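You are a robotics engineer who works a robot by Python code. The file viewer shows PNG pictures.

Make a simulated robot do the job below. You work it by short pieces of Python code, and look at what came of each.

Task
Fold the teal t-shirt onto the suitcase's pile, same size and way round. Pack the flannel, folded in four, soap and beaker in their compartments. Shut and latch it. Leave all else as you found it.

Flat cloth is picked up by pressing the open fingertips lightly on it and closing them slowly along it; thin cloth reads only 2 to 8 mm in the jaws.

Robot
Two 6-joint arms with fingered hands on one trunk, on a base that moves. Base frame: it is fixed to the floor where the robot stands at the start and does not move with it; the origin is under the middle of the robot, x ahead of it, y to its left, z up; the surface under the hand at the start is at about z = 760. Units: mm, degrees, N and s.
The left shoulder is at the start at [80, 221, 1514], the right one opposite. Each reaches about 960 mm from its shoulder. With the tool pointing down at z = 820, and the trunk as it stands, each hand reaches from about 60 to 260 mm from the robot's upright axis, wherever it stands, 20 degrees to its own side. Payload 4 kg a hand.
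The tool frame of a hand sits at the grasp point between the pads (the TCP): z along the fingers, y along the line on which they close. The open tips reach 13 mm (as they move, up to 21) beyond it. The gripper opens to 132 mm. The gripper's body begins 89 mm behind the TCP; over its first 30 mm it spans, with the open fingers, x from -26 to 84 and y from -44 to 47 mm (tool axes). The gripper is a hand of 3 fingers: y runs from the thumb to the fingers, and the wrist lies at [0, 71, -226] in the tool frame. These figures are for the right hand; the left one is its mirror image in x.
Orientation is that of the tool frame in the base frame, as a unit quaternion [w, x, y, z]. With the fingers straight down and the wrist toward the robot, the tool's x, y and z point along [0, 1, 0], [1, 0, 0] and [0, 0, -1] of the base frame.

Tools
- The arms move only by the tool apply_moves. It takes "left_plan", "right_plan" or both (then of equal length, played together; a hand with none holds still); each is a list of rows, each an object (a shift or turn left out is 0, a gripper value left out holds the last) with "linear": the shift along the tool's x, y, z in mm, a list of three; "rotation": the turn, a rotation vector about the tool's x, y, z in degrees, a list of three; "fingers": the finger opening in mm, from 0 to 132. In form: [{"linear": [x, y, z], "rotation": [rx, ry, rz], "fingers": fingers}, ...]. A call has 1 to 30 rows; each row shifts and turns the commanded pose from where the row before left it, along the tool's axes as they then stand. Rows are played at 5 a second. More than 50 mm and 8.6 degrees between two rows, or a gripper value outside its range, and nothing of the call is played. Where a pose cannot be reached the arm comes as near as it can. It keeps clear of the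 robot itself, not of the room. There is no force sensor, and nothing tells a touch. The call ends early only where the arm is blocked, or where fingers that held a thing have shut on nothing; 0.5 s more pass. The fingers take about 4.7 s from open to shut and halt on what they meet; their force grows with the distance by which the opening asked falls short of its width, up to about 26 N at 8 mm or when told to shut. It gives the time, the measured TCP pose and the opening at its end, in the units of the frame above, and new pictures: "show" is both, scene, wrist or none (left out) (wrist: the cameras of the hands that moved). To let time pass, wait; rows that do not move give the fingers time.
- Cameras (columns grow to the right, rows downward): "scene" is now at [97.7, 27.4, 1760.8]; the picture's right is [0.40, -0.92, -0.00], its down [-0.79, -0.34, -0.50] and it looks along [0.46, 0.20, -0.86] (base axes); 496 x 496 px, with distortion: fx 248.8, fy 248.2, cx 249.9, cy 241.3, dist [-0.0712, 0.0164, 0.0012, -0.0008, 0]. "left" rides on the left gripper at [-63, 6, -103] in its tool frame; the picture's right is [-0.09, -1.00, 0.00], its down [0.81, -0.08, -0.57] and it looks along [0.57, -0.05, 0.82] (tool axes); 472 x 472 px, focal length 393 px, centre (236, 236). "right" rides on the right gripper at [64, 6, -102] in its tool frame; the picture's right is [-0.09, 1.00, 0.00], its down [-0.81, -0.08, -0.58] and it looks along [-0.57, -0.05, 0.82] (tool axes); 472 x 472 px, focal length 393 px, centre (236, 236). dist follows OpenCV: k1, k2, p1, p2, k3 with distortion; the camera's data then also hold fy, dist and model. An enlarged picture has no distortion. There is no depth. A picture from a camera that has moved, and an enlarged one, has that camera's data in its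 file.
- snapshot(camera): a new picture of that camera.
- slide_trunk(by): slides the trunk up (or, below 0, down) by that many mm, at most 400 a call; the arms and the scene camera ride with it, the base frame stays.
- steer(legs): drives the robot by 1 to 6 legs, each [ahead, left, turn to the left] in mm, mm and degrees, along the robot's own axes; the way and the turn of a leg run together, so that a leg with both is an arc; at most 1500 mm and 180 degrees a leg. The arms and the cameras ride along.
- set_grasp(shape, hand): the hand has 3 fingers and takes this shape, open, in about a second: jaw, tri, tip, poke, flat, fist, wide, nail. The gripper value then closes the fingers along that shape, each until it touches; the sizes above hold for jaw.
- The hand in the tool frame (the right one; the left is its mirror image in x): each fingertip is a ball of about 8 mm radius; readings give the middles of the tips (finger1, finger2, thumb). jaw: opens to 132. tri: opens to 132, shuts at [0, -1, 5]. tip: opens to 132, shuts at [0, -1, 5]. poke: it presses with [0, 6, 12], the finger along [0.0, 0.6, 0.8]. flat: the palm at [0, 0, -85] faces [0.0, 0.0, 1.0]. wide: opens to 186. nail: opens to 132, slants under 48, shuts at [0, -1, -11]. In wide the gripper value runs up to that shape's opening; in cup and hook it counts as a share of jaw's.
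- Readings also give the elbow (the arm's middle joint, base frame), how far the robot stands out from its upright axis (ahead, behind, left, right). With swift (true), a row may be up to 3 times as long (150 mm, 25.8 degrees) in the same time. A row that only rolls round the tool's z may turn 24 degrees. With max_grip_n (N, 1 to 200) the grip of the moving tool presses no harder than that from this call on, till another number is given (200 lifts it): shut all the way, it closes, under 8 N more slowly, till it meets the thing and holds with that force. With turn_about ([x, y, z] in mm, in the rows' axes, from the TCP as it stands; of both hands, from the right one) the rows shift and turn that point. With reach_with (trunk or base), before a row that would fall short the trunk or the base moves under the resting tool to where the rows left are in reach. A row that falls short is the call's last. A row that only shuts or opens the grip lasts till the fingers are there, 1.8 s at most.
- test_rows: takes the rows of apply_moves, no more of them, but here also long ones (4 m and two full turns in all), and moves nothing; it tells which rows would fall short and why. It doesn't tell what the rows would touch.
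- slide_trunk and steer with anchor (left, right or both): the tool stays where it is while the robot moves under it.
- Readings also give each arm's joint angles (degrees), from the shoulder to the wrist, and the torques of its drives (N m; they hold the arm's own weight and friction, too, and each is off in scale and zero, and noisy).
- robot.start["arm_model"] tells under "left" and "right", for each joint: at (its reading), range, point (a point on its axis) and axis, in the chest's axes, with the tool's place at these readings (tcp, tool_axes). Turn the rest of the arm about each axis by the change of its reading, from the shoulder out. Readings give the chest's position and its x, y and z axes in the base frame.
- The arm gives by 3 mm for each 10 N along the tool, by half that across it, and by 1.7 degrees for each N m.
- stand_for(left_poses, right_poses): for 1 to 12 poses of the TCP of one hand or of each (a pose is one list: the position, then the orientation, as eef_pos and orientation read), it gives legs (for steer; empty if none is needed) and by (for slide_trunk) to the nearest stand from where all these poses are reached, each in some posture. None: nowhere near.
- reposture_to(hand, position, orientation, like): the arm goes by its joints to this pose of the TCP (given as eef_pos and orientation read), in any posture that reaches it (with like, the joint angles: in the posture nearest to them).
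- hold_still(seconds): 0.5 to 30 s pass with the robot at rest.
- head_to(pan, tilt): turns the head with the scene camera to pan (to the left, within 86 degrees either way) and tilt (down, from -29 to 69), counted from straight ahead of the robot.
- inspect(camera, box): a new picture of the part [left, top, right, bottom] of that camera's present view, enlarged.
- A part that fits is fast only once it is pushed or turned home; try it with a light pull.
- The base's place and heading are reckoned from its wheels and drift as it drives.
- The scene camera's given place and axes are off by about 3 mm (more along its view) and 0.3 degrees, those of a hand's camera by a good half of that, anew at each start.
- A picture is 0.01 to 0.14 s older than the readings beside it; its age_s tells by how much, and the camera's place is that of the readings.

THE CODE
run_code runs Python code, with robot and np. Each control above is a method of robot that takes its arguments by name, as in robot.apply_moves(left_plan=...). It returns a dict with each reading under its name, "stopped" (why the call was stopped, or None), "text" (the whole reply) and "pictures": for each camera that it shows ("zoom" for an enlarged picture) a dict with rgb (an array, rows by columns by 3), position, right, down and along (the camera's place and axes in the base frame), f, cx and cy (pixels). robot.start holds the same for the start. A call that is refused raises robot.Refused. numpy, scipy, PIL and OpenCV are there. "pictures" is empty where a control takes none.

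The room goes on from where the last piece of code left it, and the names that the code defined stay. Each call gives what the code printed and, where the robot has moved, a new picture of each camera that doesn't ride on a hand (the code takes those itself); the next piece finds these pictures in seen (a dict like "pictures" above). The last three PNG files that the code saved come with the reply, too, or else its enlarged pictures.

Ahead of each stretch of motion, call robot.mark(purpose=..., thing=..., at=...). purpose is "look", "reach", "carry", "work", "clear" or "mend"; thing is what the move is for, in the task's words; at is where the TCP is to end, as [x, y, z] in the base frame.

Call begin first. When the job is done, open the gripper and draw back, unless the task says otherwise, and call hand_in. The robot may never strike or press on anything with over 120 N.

Request:
begin()

```text
The code runs in /workdir/runs/start0.
clock: 0.0
left_eef_pos: [600.5, 221.2, 888.4]
left_orientation: [-0.001, 0.707, 0.707, -0.001]
left_grip_width: 131.9
left_shape: jaw
left_fingertips: [[-12.1, 74.4, 4.6], [12.0, 73.5, 4.6], [0.2, -73.9, 3.0]]
left_joint angles: [0.0, 40.3, 0.0, 32.7, 0.0, -112.9, 0.0]
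left_joint torques: [0.61, 17.34, -0.58, 6.13, 0.04, -0.6, -0.12]
left_elbow: [352.0, 221.0, 1253.0]
right_eef_pos: [561.0, -59.1, 889.4]
right_orientation: [-0.001, 0.707, 0.707, -0.001]
right_grip_width: 131.9
right_shape: jaw
right_fingertips: [[12.5, 74.5, 4.6], [-11.5, 73.6, 4.5], [0.2, -74.8, 3.4]]
right_joint angles: [-16.4, 34.9, 0.0, 42.6, 11.6, -115.8, 17.8]
right_joint torques: [-0.46, 19.04, -0.19, 9.09, 0.46, -0.34, 0.17]
right_elbow: [316.0, -151.0, 1228.0]
trunk travel left (down, up): [-767.0, 73.0]
robot x, y, heading: [-2.9, -2.1, -0.2]
stands out: [730.0, 290.0, 290.0, 310.0]
chest position: [5.2, 0.7, 1513.9]
chest axes: [[1.0, 0.0, -0.0035], [0.0, 1.0, -0.0005], [0.0035, 0.0005, 1.0]]
head pan, tilt: [23.3, 59.6]
at 0 s; pictures: scene
```

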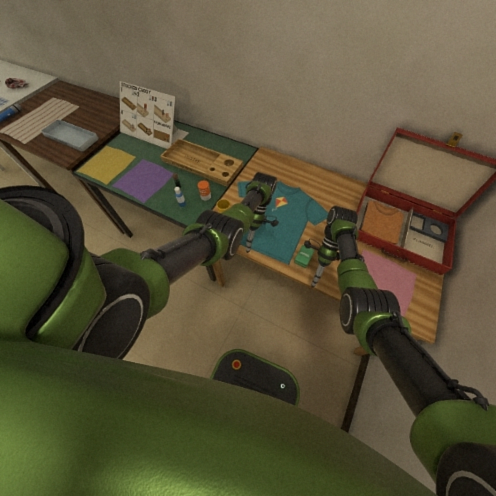

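```python
import json
from PIL import Image
s=robot.start
print({k:(v if k not in('pictures','text') else None) for k,v in s.items()})
def sv(p,name,scale=1):
    im=Image.fromarray(p['rgb'])
    if scale!=1: im=im.resize((int(im.width*scale),int(im.height*scale)),Image.LANCZOS)
    im.save(name)
def meta(p): return {k:v for k,v in p.items() if k!='rgb'}
z1=robot.inspect(camera='scene',box=[340,110,496,290])
print(z1['text'])
print(meta(z1['pictures']['zoom']), z1['pictures']['zoom']['rgb'].shape)
z2=robot.inspect(camera='scene',box=[200,140,370,310])
z3=robot.inspect(camera='scene',box=[310,215,466,371])
```

```text
{'stopped': None, 'text': None, 'clock': 0.0, 'left_eef_pos': [600.5, 221.2, 888.4], 'left_orientation': [-0.001, 0.707, 0.707, -0.001], 'left_grip_width': 131.9, 'left_shape': 'jaw', 'left_fingertips': [[-12.1, 74.4, 4.6], [12.0, 73.5, 4.6], [0.2, -73.9, 3.0]], 'left_joint angles': [0.0, 40.3, 0.0, 32.7, 0.0, -112.9, 0.0], 'left_joint torques': [0.61, 17.34, -0.58, 6.13, 0.04, -0.6, -0.12], 'left_elbow': [352.0, 221.0, 1253.0], 'right_eef_pos': [561.0, -59.1, 889.4], 'right_orientation': [-0.001, 0.707, 0.707, -0.001], 'right_grip_width': 131.9, 'right_shape': 'jaw', 'right_fingertips': [[12.5, 74.5, 4.6], [-11.5, 73.6, 4.5], [0.2, -74.8, 3.4]], 'right_joint angles': [-16.4, 34.9, 0.0, 42.6, 11.6, -115.8, 17.8], 'right_joint torques': [-0.46, 19.04, -0.19, 9.09, 0.46, -0.34, 0.17], 'right_elbow': [316.0, -151.0, 1228.0], 'trunk travel left (down, up)': [-767.0, 73.0], 'robot x, y, heading': [-2.9, -2.1, -0.2], 'stands out': [730.0, 290.0, 290.0, 310.0], 'chest position': [5.2, 0.7, 1513.9], 'chest axes': [[1.0, 0.0, -0.0035], [0.0, 1.0, -0.0005], [0.0035, 0.0005, 1.0]], 'head pan, tilt': [23.3, 59.6], 'pictures': None, 'arm_model': {'left': {'at': [-0.01,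 40.33, 0.0, 32.69, 0.0, -112.88, 0.0], 'range': [[-107.0, 107.0], [-66.0, 124.0], [0.0, 0.0], [2.0, 147.0], [-164.0, 164.0], [-115.0, 115.0], [-172.0, 172.0]], 'point': [[74.4, 220.1, 104.1], [74.8, 220.1, 0.5], [147.9, 220.2, -85.0], [347.3, 220.2, -259.9], [441.1, 220.3, -327.8], [663.8, 220.3, -395.0], [619.1, 220.3, -448.9]], 'axis': [[-0.0035, -0.0005, 1.0], [-0.0001, -1.0, -0.0005], [0.0, 0.0, 0.0], [-0.0001, -1.0, -0.0005], [-0.9574, 0.0, 0.2888], [-0.0001, -1.0, -0.0004], [0.6383, -0.0003, 0.7698]], 'slides': [False, False, False, False, False, False, False], 'tcp': [594.4, 220.4, -621.0], 'tool_axes': [[0.0, 1.0, 0.0004], [1.0, 0.0, 0.0059], [0.0059, 0.0004, -1.0]]}, 'right': {'at': [-16.4, 34.92, 0.0, 42.57, 11.61, -115.75, 17.83], 'range': [[-107.0, 107.0], [-66.0, 124.0], [0.0, 0.0], [2.0, 147.0], [-164.0, 164.0], [-115.0, 115.0], [-172.0, 172.0]], 'point': [[74.4, -221.6, 103.9], [74.8, -221.5, 0.3], [136.9, -203.3, -91.7], [311.5, -152.0, -284.6], [406.3, -124.2, -345.0], [624.3, -60.0, -394.6], [579.6, -60.0, -448.5]], 'axis': [[0.0035, 0.0005, -1.0], [0.2823, -0.9593, 0.0005], [0.0, 0.0, 0.0], [0.2823, -0.9593, 0.0005], [0.9373, 0.2757, -0.2132], [0.2353, -0.9519, -0.1961], [-0.6387, 0.0006, -0.7694]], 'slides': [False, False, False, False, False, False, False], 'tcp': [554.8, -59.9, -620.6], 'tool_axes': [[0.0003, 1.0, 0.0006], [1.0, -0.0003, 0.0053], [0.0053, 0.0006, -1.0]]}}}
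2.56 times; it has an f, cx and cy of its own
{'position': array([  97.7,   27.4, 1760.8]), 'right': array([ 0.3962, -0.9181, -0.001 ]), 'down': array([-0.7934, -0.3419, -0.5036]), 'along': array([ 0.462 ,  0.2003, -0.864 ]), 'f': 636.1, 'cx': -208.3, 'cy': 363.7, 'age_s': 0.021} (496, 496, 3)
at 0 s; pictures: 002_zoom.png, 003_zoom.png, 004_zoom.png
```

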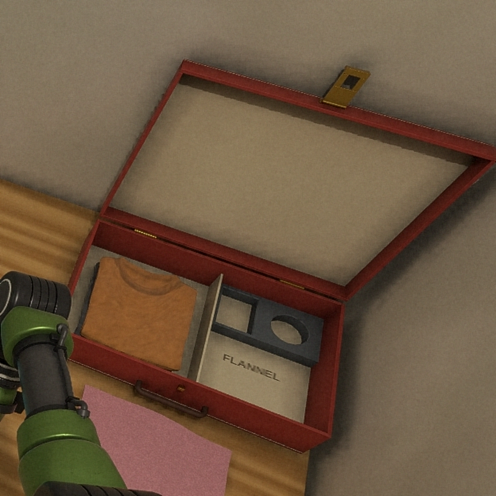

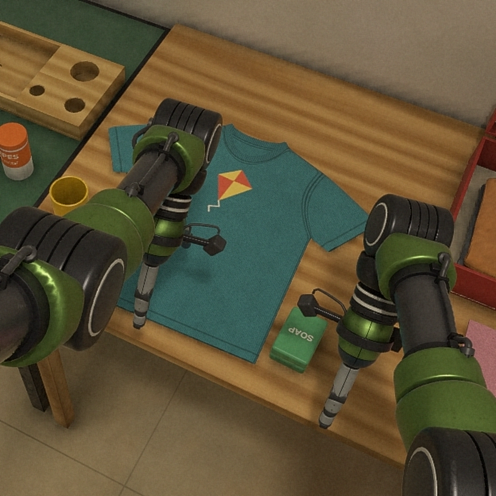

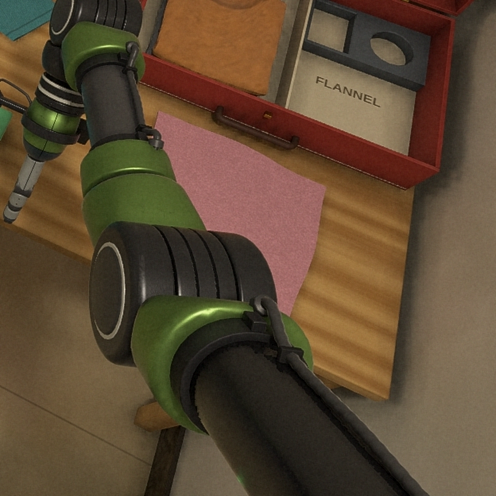

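```python
import cv2
from scipy.spatial.transform import Rotation as Rot
def ray(p,u,v):
    if 'dist' in p and p['dist'] is not None:
        K=np.array([[p['f'],0,p['cx']],[0,p.get('fy',p['f']),p['cy']],[0,0,1.]])
        xy=cv2.undistortPoints(np.array([[[u,v]]],float),K,np.array(p['dist'],float))[0,0]
    else: xy=[(u-p['cx'])/p['f'],(v-p['cy'])/p['f']]
    d=np.array(p['along'])+xy[0]*np.array(p['right'])+xy[1]*np.array(p['down'])
    return np.array(p['position'],float),d/np.linalg.norm(d)
def px2w(p,u,v,z):
    o,d=ray(p,u,v); return o+d*(z-o[2])/d[2]
def w2px(p,P):
    P=np.asarray(P,float); q=P-np.array(p['position'])
    zz=q@np.array(p['along']); x=q@np.array(p['right'])/zz; y=q@np.array(p['down'])/zz
    if 'dist' in p and p['dist'] is not None:
        k1,k2,p1,p2,k3=p['dist']; r2=x*x+y*y; g=1+k1*r2+k2*r2*r2+k3*r2**3
        x,y=x*g+2*p1*x*y+p2*(r2+2*x*x), y*g+p1*(r2+2*y*y)+2*p2*x*y
    return np.stack([p['f']*x+p['cx'],p.get('fy',p['f'])*y+p['cy']],-1)
def tri(obs):
    A=np.zeros((3,3));b=np.zeros(3)
    for p,u,v in obs:
        o,d=ray(p,u,v);M=np.eye(3)-np.outer(d,d);A+=M;b+=M@o
    X=np.linalg.solve(A,b)
    return X,[np.round(w2px(p,X)-[u,v],1) for p,u,v in obs]
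def ortho(p,x0,x1,y0,y1,z,s=1.5,grid=50,name=None):
    # up = +x, left = +y
    H=int((x1-x0)*s);W=int((y1-y0)*s)
    X=x1-(np.arange(H)+.5)/s;Y=y1-(np.arange(W)+.5)/s
    XX,YY=np.meshgrid(X,Y,indexing='ij')
    P=np.stack([XX,YY,np.full_like(XX,z)],-1)
    uv=w2px(p,P).astype(np.float32)
    im=cv2.remap(np.ascontiguousarray(p['rgb']),uv[...,0],uv[...,1],cv2.INTER_CUBIC)
    im[((P-np.array(p['position']))@np.array(p['along']))<=0]=0
    if grid:
        ov=im.copy()
        for x in range(int(np.ceil(x0/grid))*grid,int(x1)+1,grid):
            r=int((x1-x)*s);cv2.line(ov,(0,r),(W,r),(255,255,255),1)
        for y in range(int(np.ceil(y0/grid))*grid,int(y1)+1,grid):
            c=int((y1-y)*s);cv2.line(ov,(c,0),(c,H),(255,255,255),1)
        im=cv2.addWeighted(im,.78,ov,.22,0)
        for x in range(int(np.ceil(x0/grid))*grid,int(x1)+1,grid):
            cv2.putText(im,str(x),(2,int((x1-x)*s)-2),0,.4,(255,255,0),1)
        for y in range(int(np.ceil(y0/grid))*grid,int(y1)+1,grid):
            cv2.putText(im,str(y),(int((y1-y)*s)+2,12),0,.4,(255,255,0),1)
    if name: Image.fromarray(im).save(name)
    return im
sc0=robot.snapshot(camera='scene')['pictures']['scene']
print(meta(sc0))
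l0=robot.snapshot(camera='left')['pictures']['left']; r0=robot.snapshot(camera='right')['pictures']['right']
print(meta(l0),meta(r0))
sv(l0,'l.png',2);sv(r0,'r.png',2)
ortho(sc0,350,1150,-750,600,760,s=1.0,name='o.png');
```

```text
{'position': array([  97.7,   27.4, 1760.8]), 'right': array([ 0.3962, -0.9181, -0.001 ]), 'down': array([-0.7934, -0.3419, -0.5036]), 'along': array([ 0.462 ,  0.2003, -0.864 ]), 'f': 248.8, 'cx': 249.9, 'cy': 241.3, 'fy': 248.2, 'dist': array([-0.0712,  0.0164,  0.0012, -0.0008,  0.    ]), 'model': 'radial', 'age_s': 0.021}
{'position': array([607.2, 158.5, 991.7]), 'right': array([-9.957e-01, -9.230e-02,  9.000e-04]), 'down': array([-0.075 ,  0.8153,  0.5742]), 'along': array([-0.0538,  0.5716, -0.8187]), 'f': 393.2, 'cx': 236.0, 'cy': 236.0, 'age_s': 0.037} {'position': array([568.5,   3.8, 991.1]), 'right': array([ 0.9957, -0.0935, -0.0012]), 'down': array([-0.0757, -0.8138,  0.5761]), 'along': array([-0.0548, -0.5735, -0.8173]), 'f': 393.2, 'cx': 236.0, 'cy': 236.0, 'age_s': 0.047}
at 0 s; pictures: l.png, r.png, o.png
```

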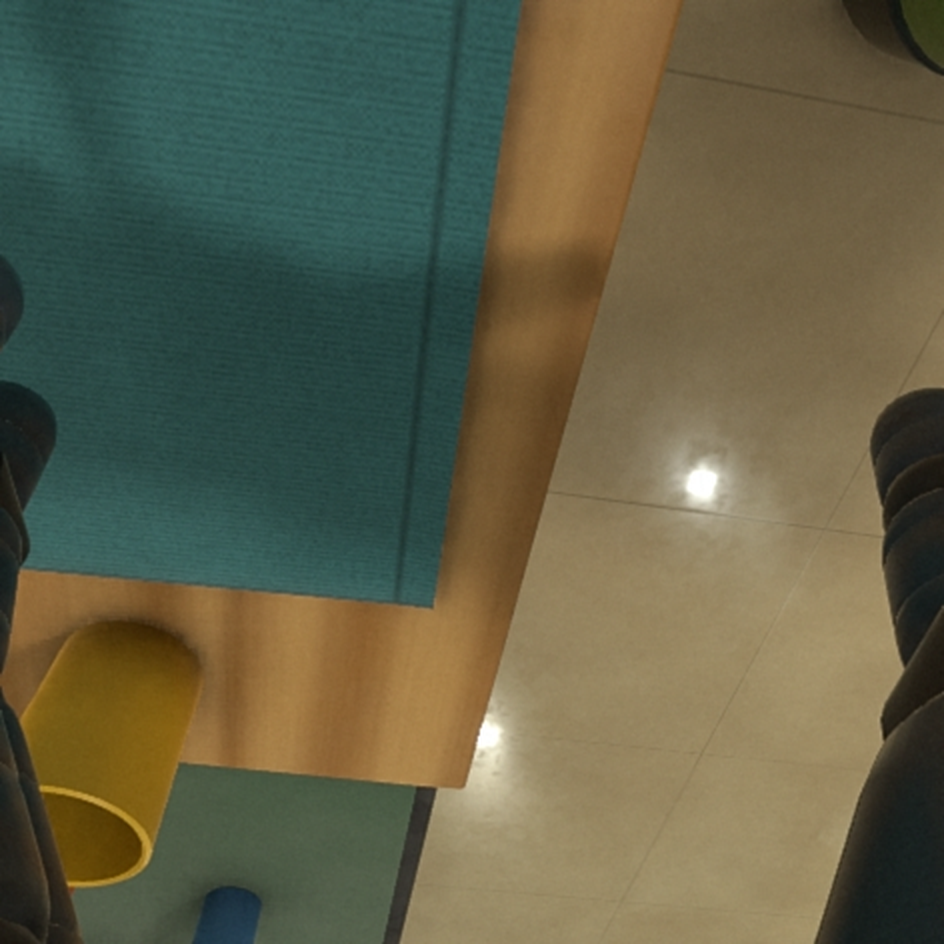

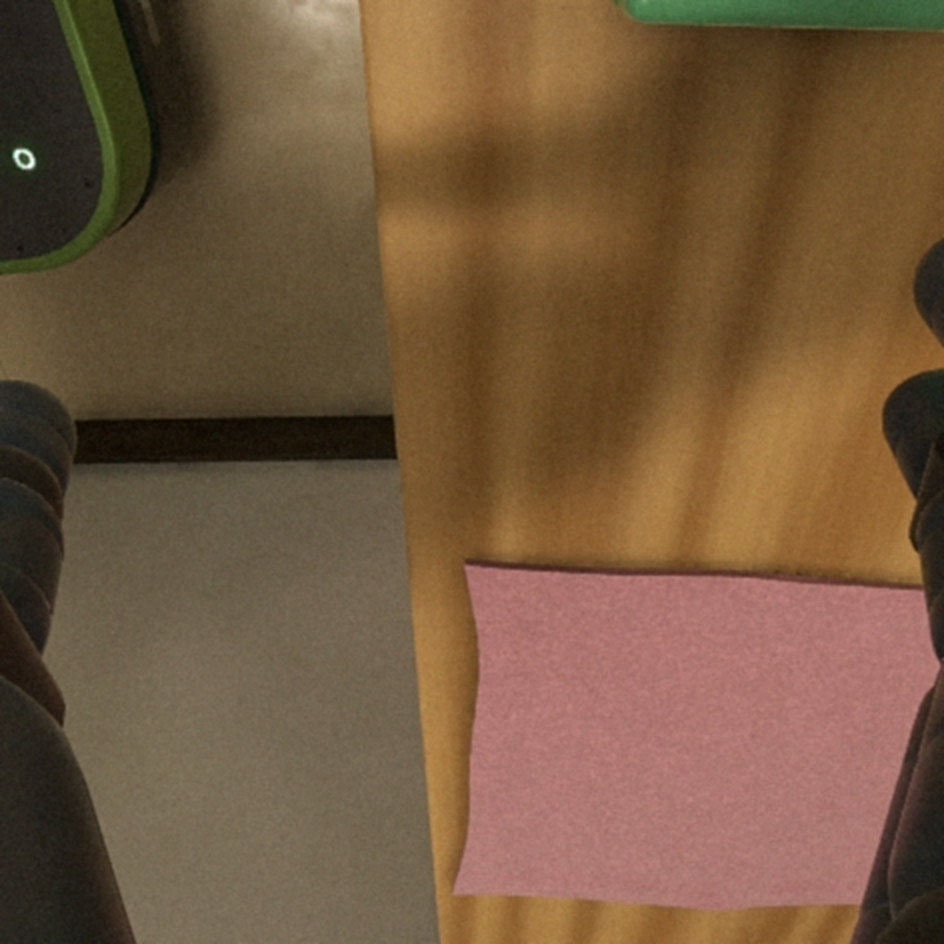

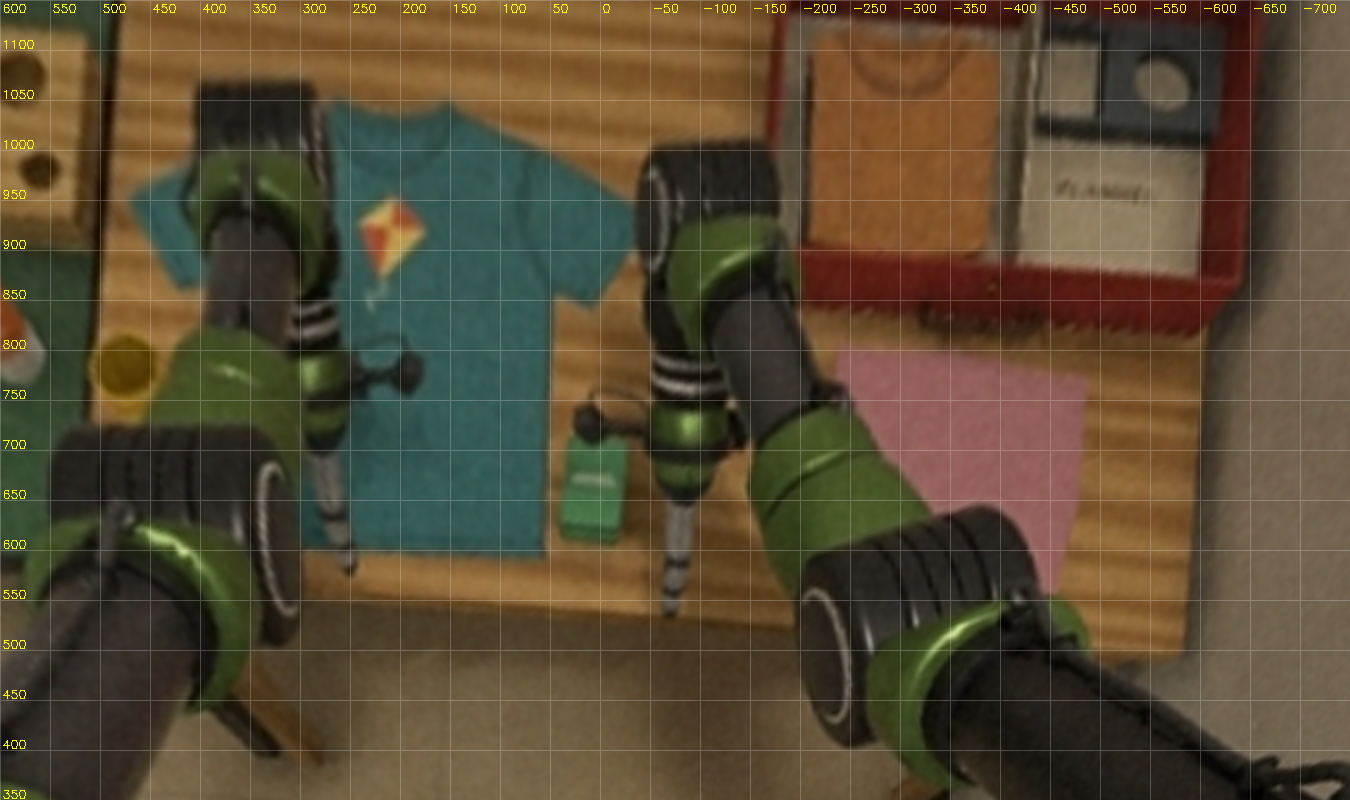

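```python
zA=robot.inspect(camera='scene',box=[255,165,338,248])['pictures']['zoom']
zB=robot.inspect(camera='scene',box=[350,180,433,263])['pictures']['zoom']
zC=robot.inspect(camera='scene',box=[385,190,468,273])['pictures']['zoom']
sv(zA,'a.png',2);sv(zB,'b.png',2);sv(zC,'c.png',2)
for z in (zA,zB,zC): print(z['f'],z['cx'],z['cy'])
```

```text
1459.5 -29.8 456.3
1374.3 -559.9 363.7
1335.9 -741.7 305.4
at 0 s; pictures: a.png, b.png, c.png
```

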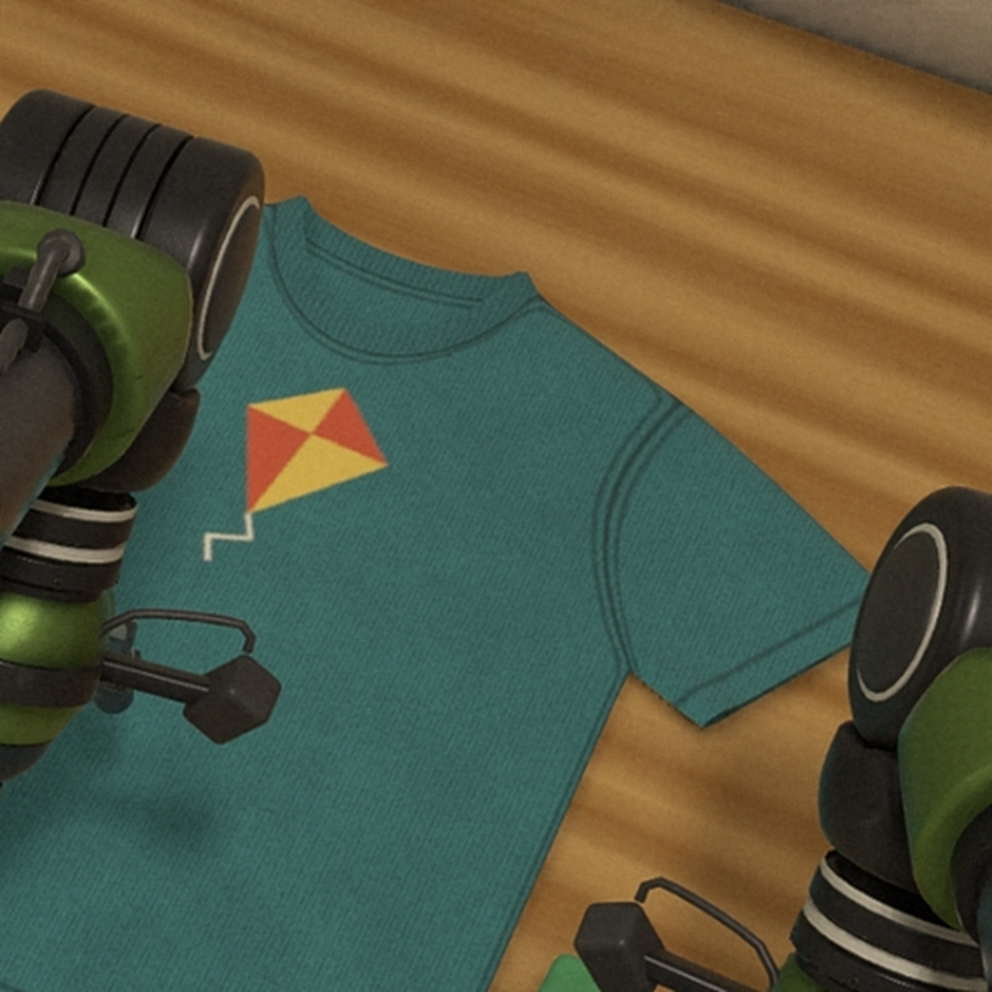

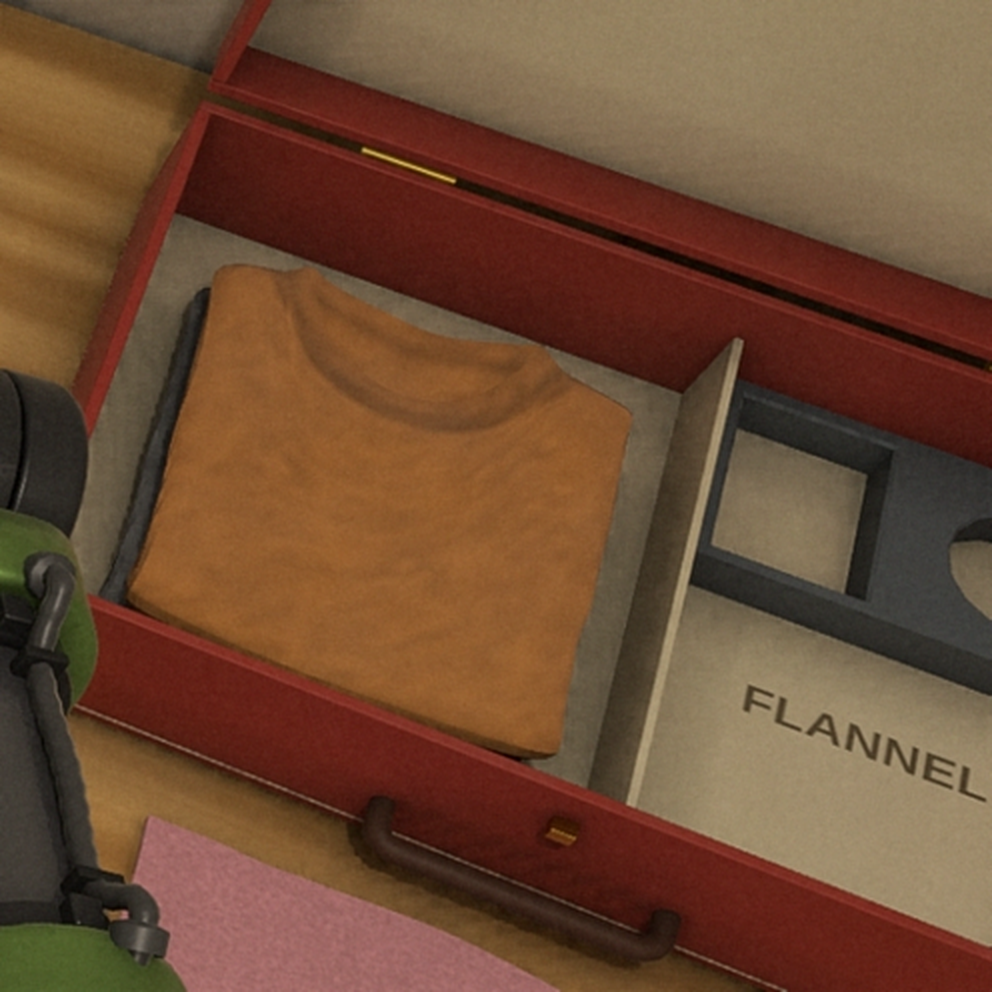

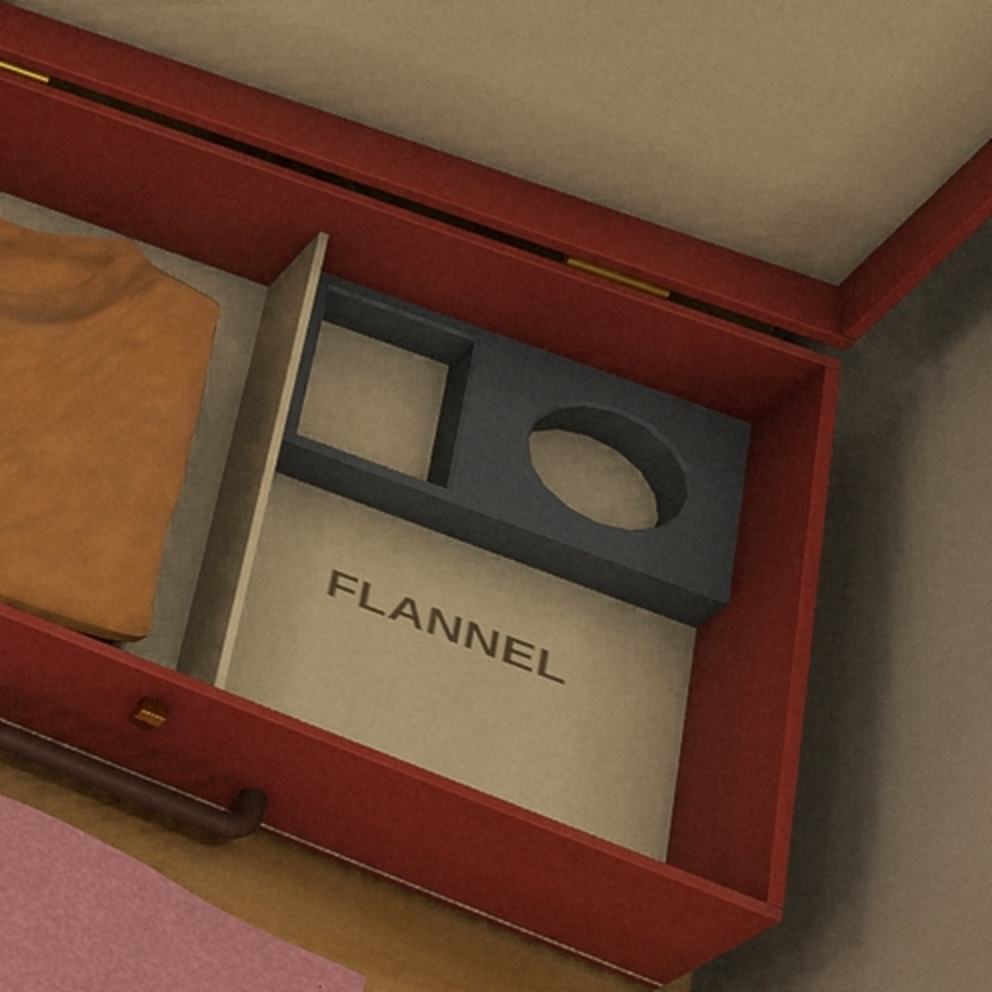

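```python
np.set_printoptions(precision=1,suppress=True,linewidth=150)
zD=robot.inspect(camera='scene',box=[240,210,323,293])['pictures']['zoom']
zE=robot.inspect(camera='scene',box=[200,170,283,253])['pictures']['zoom']
zF=robot.inspect(camera='scene',box=[410,115,493,198])['pictures']['zoom']
sv(zD,'a.png',2);sv(zE,'b.png',2);sv(zF,'c.png',2)
for z in (750,760,770):
    print(z,'hemL',px2w(l0,433/2,607/2,z),px2w(l0,522/2,0,z),'edge',px2w(l0,465/2,788/2,z),px2w(l0,682/2,0,z),px2w(r0,358/2,0,z),px2w(r0,440/2,943/2,z))
    print('fl',px2w(r0,466/2,560/2,z),px2w(r0,454/2,893/2,z))
```

```text
750 hemL [601.4 398.8 750. ] [592.2 174.4 750. ] edge [576.3 528.5 750. ] [550.1 170.5 750. ] [536.6 -11.  750. ] [ 496.7 -535.9  750. ]
fl [ 545.8 -208.8  750. ] [ 512.5 -473.3  750. ]
760 hemL [601.6 388.9 760. ] [592.8 173.7 760. ] edge [577.6 513.2 760. ] [552.5 170.  760. ] [538.  -10.4 760. ] [ 499.7 -513.6  760. ]
fl [ 546.7 -200.   760. ] [ 514.9 -453.5  760. ]
770 hemL [601.9 379.  770. ] [593.5 173.1 770. ] edge [578.9 497.9 770. ] [554.8 169.5 770. ] [539.3  -9.8 770. ] [ 502.6 -491.2  770. ]
fl [ 547.7 -191.2  770. ] [ 517.2 -433.8  770. ]
at 0 s; pictures: a.png, b.png, c.png
```

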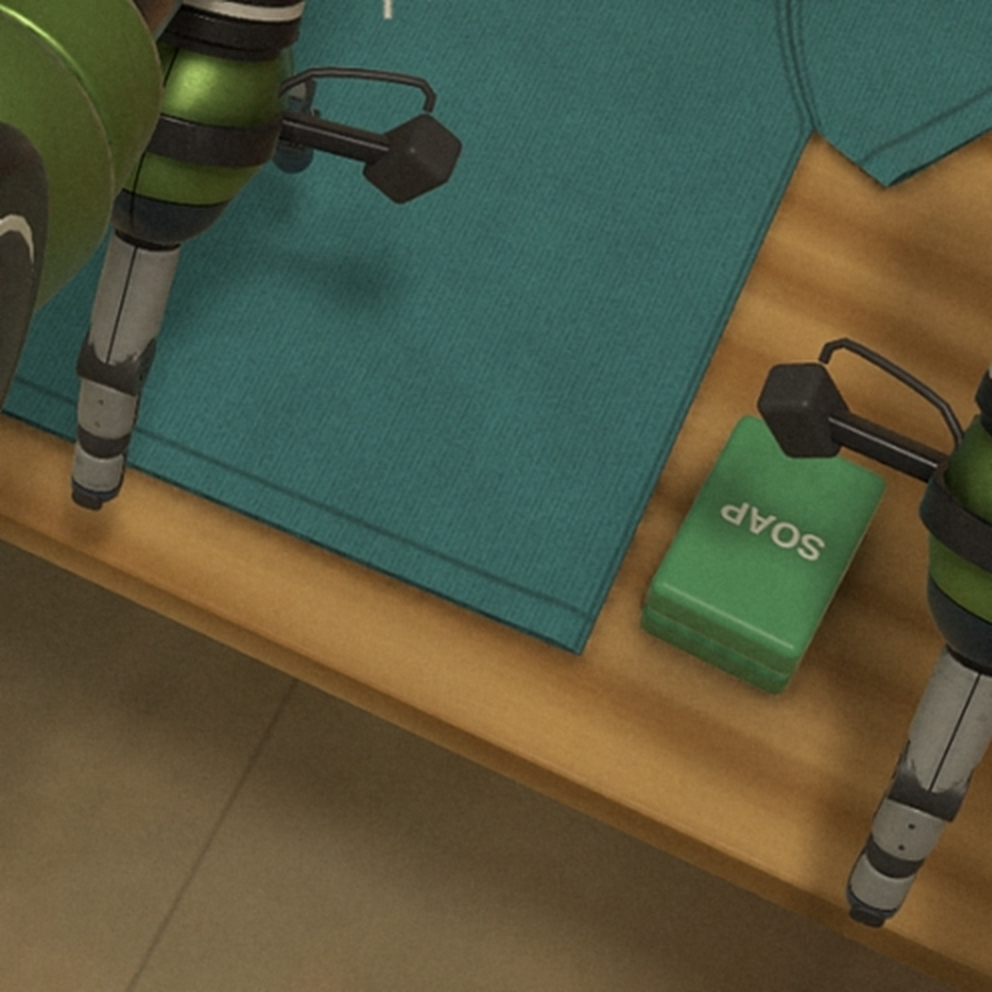

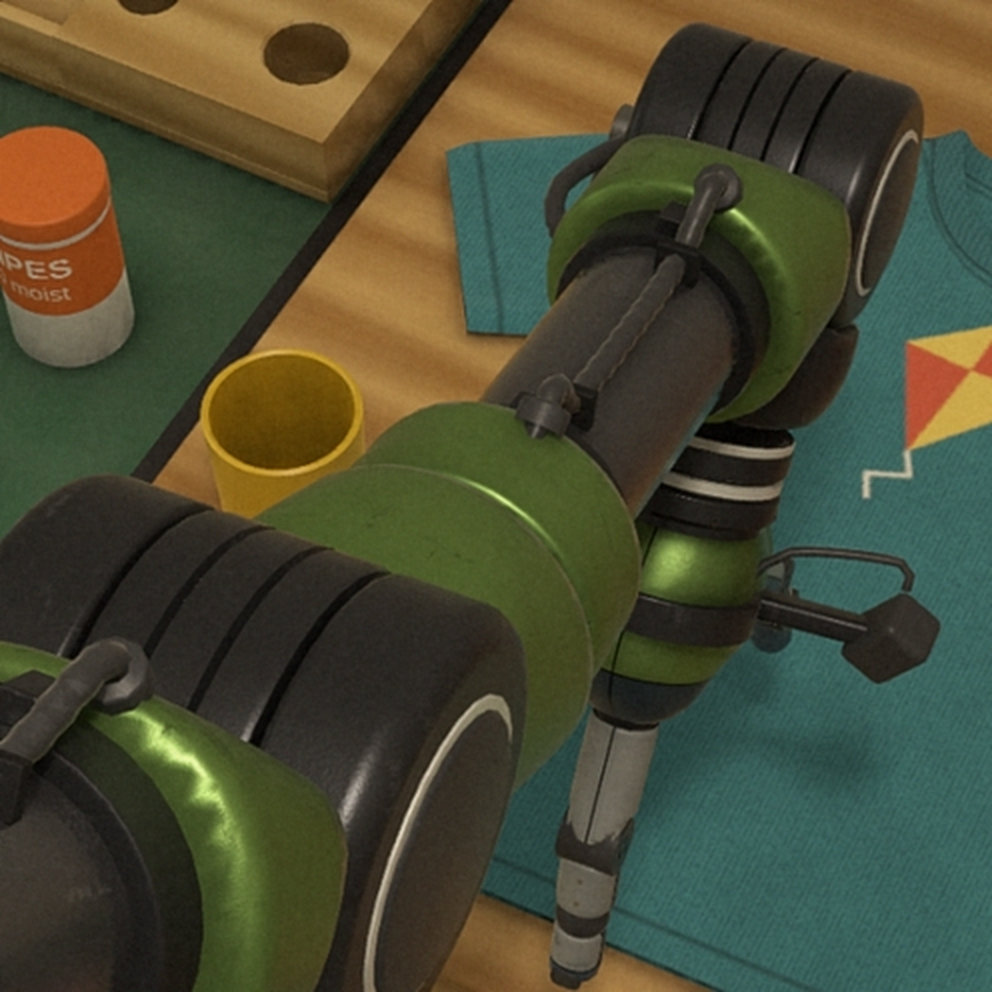

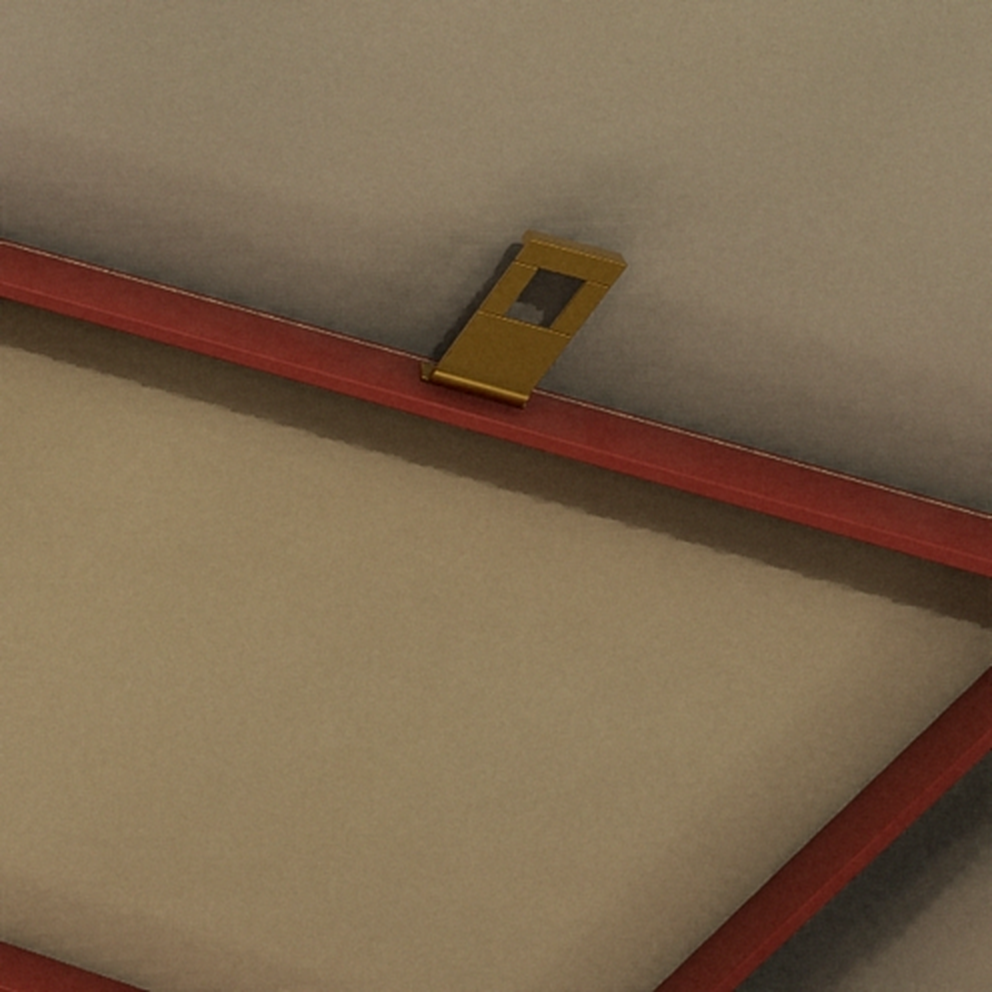

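```python
def P2(p,u,v,z,s=2): return px2w(p,(u+.5)/s-.5,(v+.5)/s-.5,z)
for z in (760,):
    print('hemR',P2(zD,582,654,z),'hem',P2(zD,5,412,z),'armpitR',P2(zD,813,133,z),'cuffR low',P2(zD,886,186,z))
    print('edge',P2(zD,0,508,z),P2(zD,991,950,z))
    print('neckL',P2(zA,303,197,z),'neckR',P2(zA,526,272,z),'neck mid',P2(zA,410,257,z),'shR',P2(zA,686,402,z),'cuffR top~',P2(zA,868,572,z),'cuffR low',P2(zA,703,727,z),'armpit',P2(zA,632,675,z))
    print('cuffL top',P2(zE,448,150,z),'cuffL low',P2(zE,468,333,z))
    print('soap bottom',P2(zD,642,628,z),P2(zD,780,695,z))
for h in (20,25,30,35,40): print('soap top',h,P2(zD,648,586,760+h),P2(zD,797,655,760+h),P2(zD,888,475,760+h),P2(zD,745,413,760+h))
print('beaker',tri([(zE,283/2,411/2),(l0,75/2,837/2)]))
print('case bottom front',P2(zB,75,708,760),P2(zB,785,990,760),P2(zC,657,984,760))
for z in (820,830,840,850): print('rim',z,'FR',P2(zC,781,915,z),'BR',P2(zC,838,362,z),'BL',P2(zB,203,102,z),'F',P2(zB,90,600,z))
for z in (763,766,770): print('floor',z,'BL',P2(zB,177,213,z),'div back',P2(zB,682,392,z))
for z in (780,790,800): print('pile',z,[P2(zB,u,v,z) for u,v in [(218,268),(632,412),(558,755),(128,597),(305,268),(543,346)]])
```

```text
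hemR [590.4  52.9 760. ] hem [599.7 293.4 760. ] armpitR [852.3  41.6 760. ] cuffR low [838.7   6.7 760. ]
edge [560.4 277.6 760. ] [ 538.7 -116.8  760. ]
neckL [1051.5  257.5  760. ] neckR [1048.1  148.7  760. ] neck mid [1035.9  200.1  760. ] shR [1003.    60.7  760. ] cuffR top~ [943.3 -36.4 760. ] cuffR low [838.6   6.2 760. ] armpit [852.1  40.6 760. ]
cuffL top [947.8 469.4 760. ] cuffL low [853.2 416.  760. ]
soap bottom [609.4  35.7 760. ] [603.6 -19.7 760. ]
soap top 20 [616.4  38.9 780. ] [611.3 -19.8 780. ] [696.8 -29.8 780. ] [701.3  27.9 780. ]
soap top 25 [613.8  38.8 785. ] [608.6 -19.6 785. ] [693.7 -29.5 785. ] [698.2  27.8 785. ]
soap top 30 [611.1  38.8 790. ] [606.  -19.3 790. ] [690.7 -29.2 790. ] [695.1  27.8 790. ]
soap top 35 [608.5  38.7 795. ] [603.4 -19.1 795. ] [687.6 -28.9 795. ] [692.   27.8 795. ]
soap top 40 [605.9  38.7 800. ] [600.8 -18.9 800. ] [684.6 -28.6 800. ] [689.   27.8 800. ]
beaker (array([724.3, 435. , 839.7]), [array([-1.1,  3.2]), array([-4. ,  1.8])])
case bottom front [ 841.7 -200.7  760. ] [ 822.3 -486.2  760. ] [ 813.4 -596.3  760. ]
rim 820 FR [ 819.6 -601.6  820. ] BR [1110.2 -622.9  820. ] BL [1143.2 -177.8  820. ] F [ 850.8 -182.6  820. ]
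rim 830 FR [ 811.9 -594.9  830. ] BR [1099.4 -616.   830. ] BL [1132.1 -175.6  830. ] F [ 842.8 -180.4  830. ]
rim 840 FR [ 804.2 -588.2  840. ] BR [1088.7 -609.1  840. ] BL [1121.  -173.4  840. ] F [ 834.8 -178.1  840. ]
rim 850 FR [ 796.6 -581.5  850. ] BR [1077.9 -602.1  850. ] BL [1109.9 -171.2  850. ] F [ 826.8 -175.9  850. ]
floor 763 BL [1130.9 -191.1  763. ] div back [1114.8 -419.4  763. ]
floor 766 BL [1127.8 -190.4  766. ] div back [1111.7 -418.   766. ]
floor 770 BL [1123.7 -189.6  770. ] div back [1107.6 -416.2  770. ]
pile 780 [array([1087.7, -210.4,  780. ]), array([1077.1, -392.5,  780. ]), array([ 882.7, -382.4,  780. ]), array([ 890.7, -206. ,  780. ]), array([1103.4, -246.9,  780. ]), array([1099.8, -352.1,  780. ])]
pile 790 [array([1077.6, -208. ,  790. ]), array([1067.1, -388.2,  790. ]), array([ 874.7, -378.2,  790. ]), array([ 882.7, -203.7,  790. ]), array([1093.1, -244.1,  790. ]), array([1089.5, -348.2,  790. ])]
pile 800 [array([1067.5, -205.6,  800. ]), array([1057.2, -383.9,  800. ]), array([ 866.7, -374. ,  800. ]), array([ 874.6, -201.3,  800. ]), array([1082.9, -241.3,  800. ]), array([1079.3, -344.3,  800. ])]
at 0 s; pictures: none, as the robot has not moved
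```

```python
AM=robot.start['arm_model']
JI=[0,1,3,4,5,6]
def rotm(a,t):
    a=np.asarray(a,float);a=a/np.linalg.norm(a);K=np.array([[0,-a[2],a[1]],[a[2],0,-a[0]],[-a[1],a[0],0]])
    return np.eye(3)+np.sin(t)*K+(1-np.cos(t))*K@K
def orth(M):
    U,_,V=np.linalg.svd(M);return U@V
def fk(h,q):
    m=AM[h];R=np.eye(3);t=np.zeros(3);pts=[];axs=[]
    for k,i in enumerate(JI):
        p=np.array(m['point'][i]);a=np.array(m['axis'][i])
        pts.append(R@p+t);axs.append(R@a/np.linalg.norm(a))
        Ri=rotm(a,np.radians(q[k]-m['at'][i]))
        t=R@(p-Ri@p)+t;R=R@Ri
    return R@np.array(m['tcp'])+t,R@orth(np.array(m['tool_axes']).T),np.array(pts),np.array(axs)
LIM=np.array([AM['left']['range'][i] for i in JI])
def ikl(h,p,R,q0,it=40):
    q=np.array(q0,float)
    for _ in range(it):
        P,Rr,pts,axs=fk(h,q)
        e=np.r_[p-P,200*Rot.from_matrix(R@Rr.T).as_rotvec()]
        if np.linalg.norm(e)<.2: break
        J=np.vstack([np.cross(axs,P-pts).T,200*axs.T])
        dq=np.degrees(np.linalg.solve(J.T@J+25*np.eye(6),J.T@e))
        dq*=min(1,20/np.abs(dq).max());q+=dq
    return q,np.linalg.norm(e)
def tochest(st,p,R):
    # st=(x,y,heading,zchest)
    Rb=rotm([0,0,1],np.radians(st[2]));c=np.array([st[0],st[1],st[3]])+Rb@np.array([8,3,0])
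    return Rb.T@(np.asarray(p,float)-c),Rb.T@R
def wrap(a): return (a+180)%360-180
def iks(h,st,p,R):
    pc,Rc=tochest(st,p,R)
    w=pc+Rc@np.array([0,71,-226.]);sh=np.array(AM[h]['point'][1]);d=w-sh
    L1,L2=376.9,344.1;D=np.linalg.norm(d)
    if D>L1+L2: return []
    sg=1 if h=='left' else -1
    out=[]
    # analytic seed
    j1=sg*np.degrees(np.arctan2(d[1],d[0]));r=np.hypot(d[0],d[1])
    el=np.degrees(np.arccos(np.clip((D*D-L1*L1-L2*L2)/(2*L1*L2),-1,1)))
    up=np.degrees(np.arctan2(d[2],r))-np.degrees(np.arccos(np.clip((D*D+L1*L1-L2*L2)/(2*L1*D),-1,1)))
    j2=up+43.7+40.33; j4=el-26.9+32.69
    _,R0,_,ax=fk(h,[j1,j2,j4,0,0,0])
    # wrist: R = Ra(j5) Rb(j6) Ra'(j7) R0
    a,b,c=ax[3],ax[4],ax[5];s7=np.sign(a@c);B=np.array([np.cross(b,a),b,a]).T;B=orth(B)
    e=Rot.from_matrix(B.T@Rc@R0.T@B).as_euler('ZYZ',degrees=True)
    for j5,j6,j7 in ((e[0],e[1],e[2]),(e[0]+180,-e[1],e[2]+180)):
        out.append(np.array([j1,j2,j4,wrap(j5),j6,wrap(s7*j7)]))
    return out
def marg(q): return np.minimum(q-LIM[:,0],LIM[:,1]-q).min()
def Rq(q): return Rot.from_quat([q[1],q[2],q[3],q[0]]).as_matrix()
def qR(R):
    x,y,z,w=Rot.from_matrix(R).as_quat();return [w,x,y,z]
R0=np.array([[0,1,0],[1,0,0],[0,0,-1.]])
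def Rt(yaw=0,pitch=0,roll=0):
    # yaw about base z from the standard pose; pitch: tips swing to +x; roll: tips swing to +y (base axes)
    return rotm([1,0,0],np.radians(roll))@rotm([0,1,0],np.radians(-pitch))@rotm([0,0,1],np.radians(yaw))@R0
st0=(-2.9,-2.1,-0.2,1513.9)
for h in ('left','right'):
    print(h,iks(h,st0,s[h+'_eef_pos'],Rq(s[h+'_orientation'])),s[h+'_joint angles'])
print(px2w(sc0,255,352,250),px2w(sc0,255,352,150),px2w(sc0,215,375,200),px2w(sc0,298,400,200))
print('table far',P2(zA,720,0,760),P2(zA,991,95,760), px2w(sc0,258,148,760),px2w(sc0,435,343,760))
z=robot.inspect(camera='scene',box=[170,240,420,490])
```

```text
left [array([  0.2,  42.4,  21.6, 180. , 104.4, 179.9]), array([   0.2,   42.4,   21.6,   -0. , -104.4,   -0.1])] [0.0, 40.3, 0.0, 32.7, 0.0, -112.9, 0.0]
right [array([ -16.5,   36.5,   32.7, -169. ,  108.1, -164. ]), array([ -16.5,   36.5,   32.7,   11. , -108.1,   16. ])] [-16.4, 34.9, 0.0, 42.6, 11.6, -115.8, 17.8]
[252.8  64.4 250. ] [263.   66.8 150. ] [ 56.3 224.1 200. ] [ 122.7 -243.7  200. ]
table far [1253.1  115.5  760. ] [1242.   -19.9  760. ] [1253.6  473.8  760. ] [ 497.1 -586.7  760. ]
at 0 s; pictures: 014_zoom.png
```

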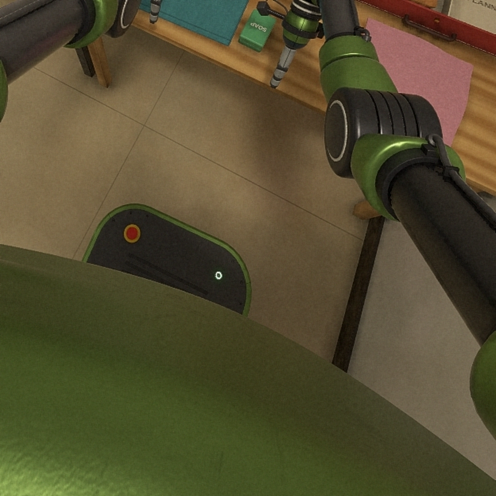

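```python
zz=z['pictures']['zoom']
print('skirting floor',px2w(zz,333,365,0),px2w(zz,364,245,0),'r0',P2(r0,80,420,0),P2(r0,392,415,0))
print('skirt top', [ (h,px2w(zz,348,370,h),P2(r0,80,463,h),P2(r0,397,458,h)) for h in (60,80,100)])
print('legs',px2w(zz,104,86,0),px2w(zz,358,210,0))
def iks(h,st,p,R):
    pc,Rc=tochest(st,p,R)
    w=pc+Rc@np.array([0,70.7,-225.6]);sh=np.array(AM[h]['point'][1]);d=w-sh
    L1,L2=376.9,344.1;D=np.linalg.norm(d)
    if D>L1+L2 or D<60: return []
    sg=1 if h=='left' else -1
    out=[]
    j1=sg*np.degrees(np.arctan2(d[1],d[0]));r=np.hypot(d[0],d[1])
    el=np.degrees(np.arccos(np.clip((D*D-L1*L1-L2*L2)/(2*L1*L2),-1,1)))
    up=np.degrees(np.arctan2(d[2],r))-np.degrees(np.arccos(np.clip((D*D+L1*L1-L2*L2)/(2*L1*D),-1,1)))
    j2=up+43.7+40.33; j4=el-20.6+32.69
    _,R0_,_,ax=fk(h,[j1,j2,j4,0,0,0])
    a,b,c=ax[3],ax[4],ax[5];s7=np.sign(a@c);B=np.array([np.cross(b,a),b,a]).T;B=orth(B)
    e=Rot.from_matrix(B.T@Rc@R0_.T@B).as_euler('ZYZ',degrees=True)
    for j5,j6,j7 in ((e[0],e[1],e[2]),(e[0]+180,-e[1],e[2]+180)):
        out.append(np.array([j1,j2,j4,wrap(j5),j6,wrap(s7*j7)]))
    return out[::-1]
st0=(-2.9,-2.1,-0.2,1509.5)
for h in ('left','right'):
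    print(h,iks(h,st0,s[h+'_eef_pos'],Rq(s[h+'_orientation'])),s[h+'_joint angles'])
def show(h,st,p,R,lab=''):
    o=iks(h,st,p,R)
    if not o: print(lab,h,'out of reach');return
    q=o[0];_,_,pts,_=fk(h,q);Rb=rotm([0,0,1],np.radians(st[2]));c=np.array([st[0],st[1],st[3]])+Rb@np.array([8,3,0])
    print(lab,h,np.round(q),'m',round(marg(q)),'alt m',round(marg(o[1])),'elbow',np.round(c+Rb@pts[2]),'wrist',np.round(c+Rb@pts[4]))
# right hand natural yaw -90 (fingers to -y), left +90
for st in [(250,200,0,1300),(280,200,-25,1300),(280,260,-25,1350),(260,280,-35,1350)]:
    print(st)
    for lab,far,near in [('R0',(1005,116,770),(620,132,770)),('R1',(1010,286,950),(625,302,950)),('L0',(1012,294,770),(625,310,770)),('L1',(1005,124,950),(620,140,950))]:
        show('left',st,far,Rt(90),lab);show('right',st,near,Rt(-90),lab)
```

```text
skirting floor [  78.6 -563.3    0. ] [ 442.1 -589.4    0. ] r0 [ -65.1 -543.8    0. ] [ 394.1 -578.     0. ]
skirt top [(60, array([  85.1, -586. ,   60. ]), array([ -54.2, -580.6,   60. ]), array([ 400.9, -614.3,   60. ])), (80, array([  85.3, -578.8,   80. ]), array([ -40.8, -568.1,   80. ]), array([ 404.5, -601. ,   80. ])), (100, array([  85.4, -571.6,  100. ]), array([ -27.5, -555.5,  100. ]), array([ 408.1, -587.7,  100. ]))]
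legs [598.5 477.4   0. ] [ 543.6 -549.7    0. ]
left [array([   0.2,   41.4,   30.6,   -0. , -112.3,   -0.1]), array([  0.2,  41.4,  30.6, 180. , 112.3, 179.9])] [0.0, 40.3, 0.0, 32.7, 0.0, -112.9, 0.0]
right [array([ -16.5,   36. ,   40.7,   11.6, -115.4,   17.6]), array([ -16.5,   36. ,   40.7, -168.4,  115.4, -162.4])] [-16.4, 34.9, 0.0, 42.6, 11.6, -115.8, 17.8]
(250, 200, 0, 1300)
R0 left out of reach
R0 right [-16. -12. 120.  38. -94. 113.] m 21 alt m 21 elbow [295. -29. 925.] wrist [620.  61. 996.]
R1 left [ -6.  58.  45.  40. -96. 103.] m 19 alt m 19 elbow [ 670.  390. 1135.] wrist [1010.  357. 1175.]
R1 right [ -41.   14.  124.   31. -107.  148.] m 8 alt m 8 elbow [431.  64. 946.] wrist [ 625.  231. 1175.]
L0 left out of reach
L0 right [-41.   2. 106.  29. -80. 134.] m 35 alt m 13 elbow [372.  16. 927.] wrist [625. 239. 995.]
L1 left [-19.  73.  14.  39. -76. 103.] m 12 alt m 12 elbow [ 683.  304. 1228.] wrist [1005.  195. 1175.]
L1 right [ -17.    3.  139.   45. -119.  138.] m -4 alt m -4 elbow [391.  -1. 928.] wrist [ 620.   69. 1176.]
(280, 200, -25, 1300)
R0 left [  7.  34.  60.  38. -82. 106.] m 33 alt m 22 elbow [ 678.  293. 1010.] wrist [1005.  187.  996.]
R0 right [-40.  -1. 109.  39. -95. 113.] m 20 alt m 20 elbow [294. -25. 925.] wrist [620.  61. 995.]
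R1 left [  24.   36.   87.   45. -114.  113.] m 1 alt m 1 elbow [ 702.  362. 1021.] wrist [1010.  357. 1175.]
R1 right [ -61.   22.  112.   33. -105.  143.] m 10 alt m 10 elbow [404.  69. 966.] wrist [ 625.  231. 1175.]
L0 left [ 25.  29.  67.  40. -95.  94.] m 20 alt m 20 elbow [668. 366. 993.] wrist [1012.  364.  995.]
L0 right [-62.  12.  94.  32. -80. 129.] m 35 alt m 16 elbow [354.  34. 941.] wrist [625. 238. 995.]
L1 left [   8.   39.   81.   39. -103.  122.] m 12 alt m 12 elbow [ 705.  288. 1035.] wrist [1005.  195. 1176.]
L1 right [ -41.   12.  126.   44. -117.  135.] m -2 alt m -2 elbow [377.  -1. 942.] wrist [ 620.   69. 1175.]
(280, 260, -25, 1350)
R0 left [  2.  41.  39.  40. -67. 102.] m 37 alt m 24 elbow [ 702.  318. 1093.] wrist [1005.  187.  996.]
R0 right [-30.  -4. 103.  40. -94. 101.] m 21 alt m 21 elbow [278.  28. 974.] wrist [620.  61. 996.]
R1 left [  18.   34.   82.   41. -105.  112.] m 10 alt m 10 elbow [ 688.  397. 1061.] wrist [1010.  357. 1176.]
R1 right [ -54.   13.  115.   35. -103.  135.] m 12 alt m 12 elbow [370.  87. 994.] wrist [ 625.  231. 1175.]
L0 left [ 19.  31.  56.  40. -84.  93.] m 31 alt m 24 elbow [ 674.  402. 1049.] wrist [1012.  365.  995.]
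L0 right [-55.   6.  93.  35. -78. 119.] m 37 alt m 19 elbow [328.  64. 981.] wrist [625. 238. 995.]
L1 left [  2.  40.  71.  36. -93. 121.] m 22 alt m 20 elbow [ 698.  323. 1087.] wrist [1005.  195. 1176.]
L1 right [ -32.    6.  125.   45. -116.  123.] m -1 alt m -1 elbow [338.  35. 981.] wrist [ 620.   69. 1176.]
(260, 280, -35, 1350)
R0 left [ 12.  38.  44.  39. -70. 103.] m 42 alt m 23 elbow [ 697.  315. 1079.] wrist [1005.  187.  996.]
R0 right [-36.   5.  93.  40. -96.  96.] m 19 alt m 19 elbow [276.  54. 981.] wrist [620.  61. 995.]
R1 left [  29.   33.   84.   42. -107.  112.] m 8 alt m 8 elbow [ 689.  390. 1056.] wrist [1010.  357. 1175.]
R1 right [ -58.   19.  106.   38. -104.  129.] m 11 alt m 11 elbow [ 348.  114. 1008.] wrist [ 625.  231. 1175.]
L0 left [ 30.  29.  59.  40. -85.  93.] m 30 alt m 24 elbow [ 672.  395. 1043.] wrist [1012.  364.  995.]
L0 right [-59.  12.  85.  37. -80. 113.] m 35 alt m 21 elbow [310. 100. 992.] wrist [625. 238. 995.]
L1 left [ 13.  38.  74.  37. -94. 121.] m 21 alt m 21 elbow [ 699.  318. 1079.] wrist [1005.  195. 1176.]
L1 right [ -37.   13.  114.   46. -117.  118.] m -2 alt m -2 elbow [327.  58. 995.] wrist [ 620.   69. 1175.]
at 0 s; pictures: none, as the robot has not moved
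```

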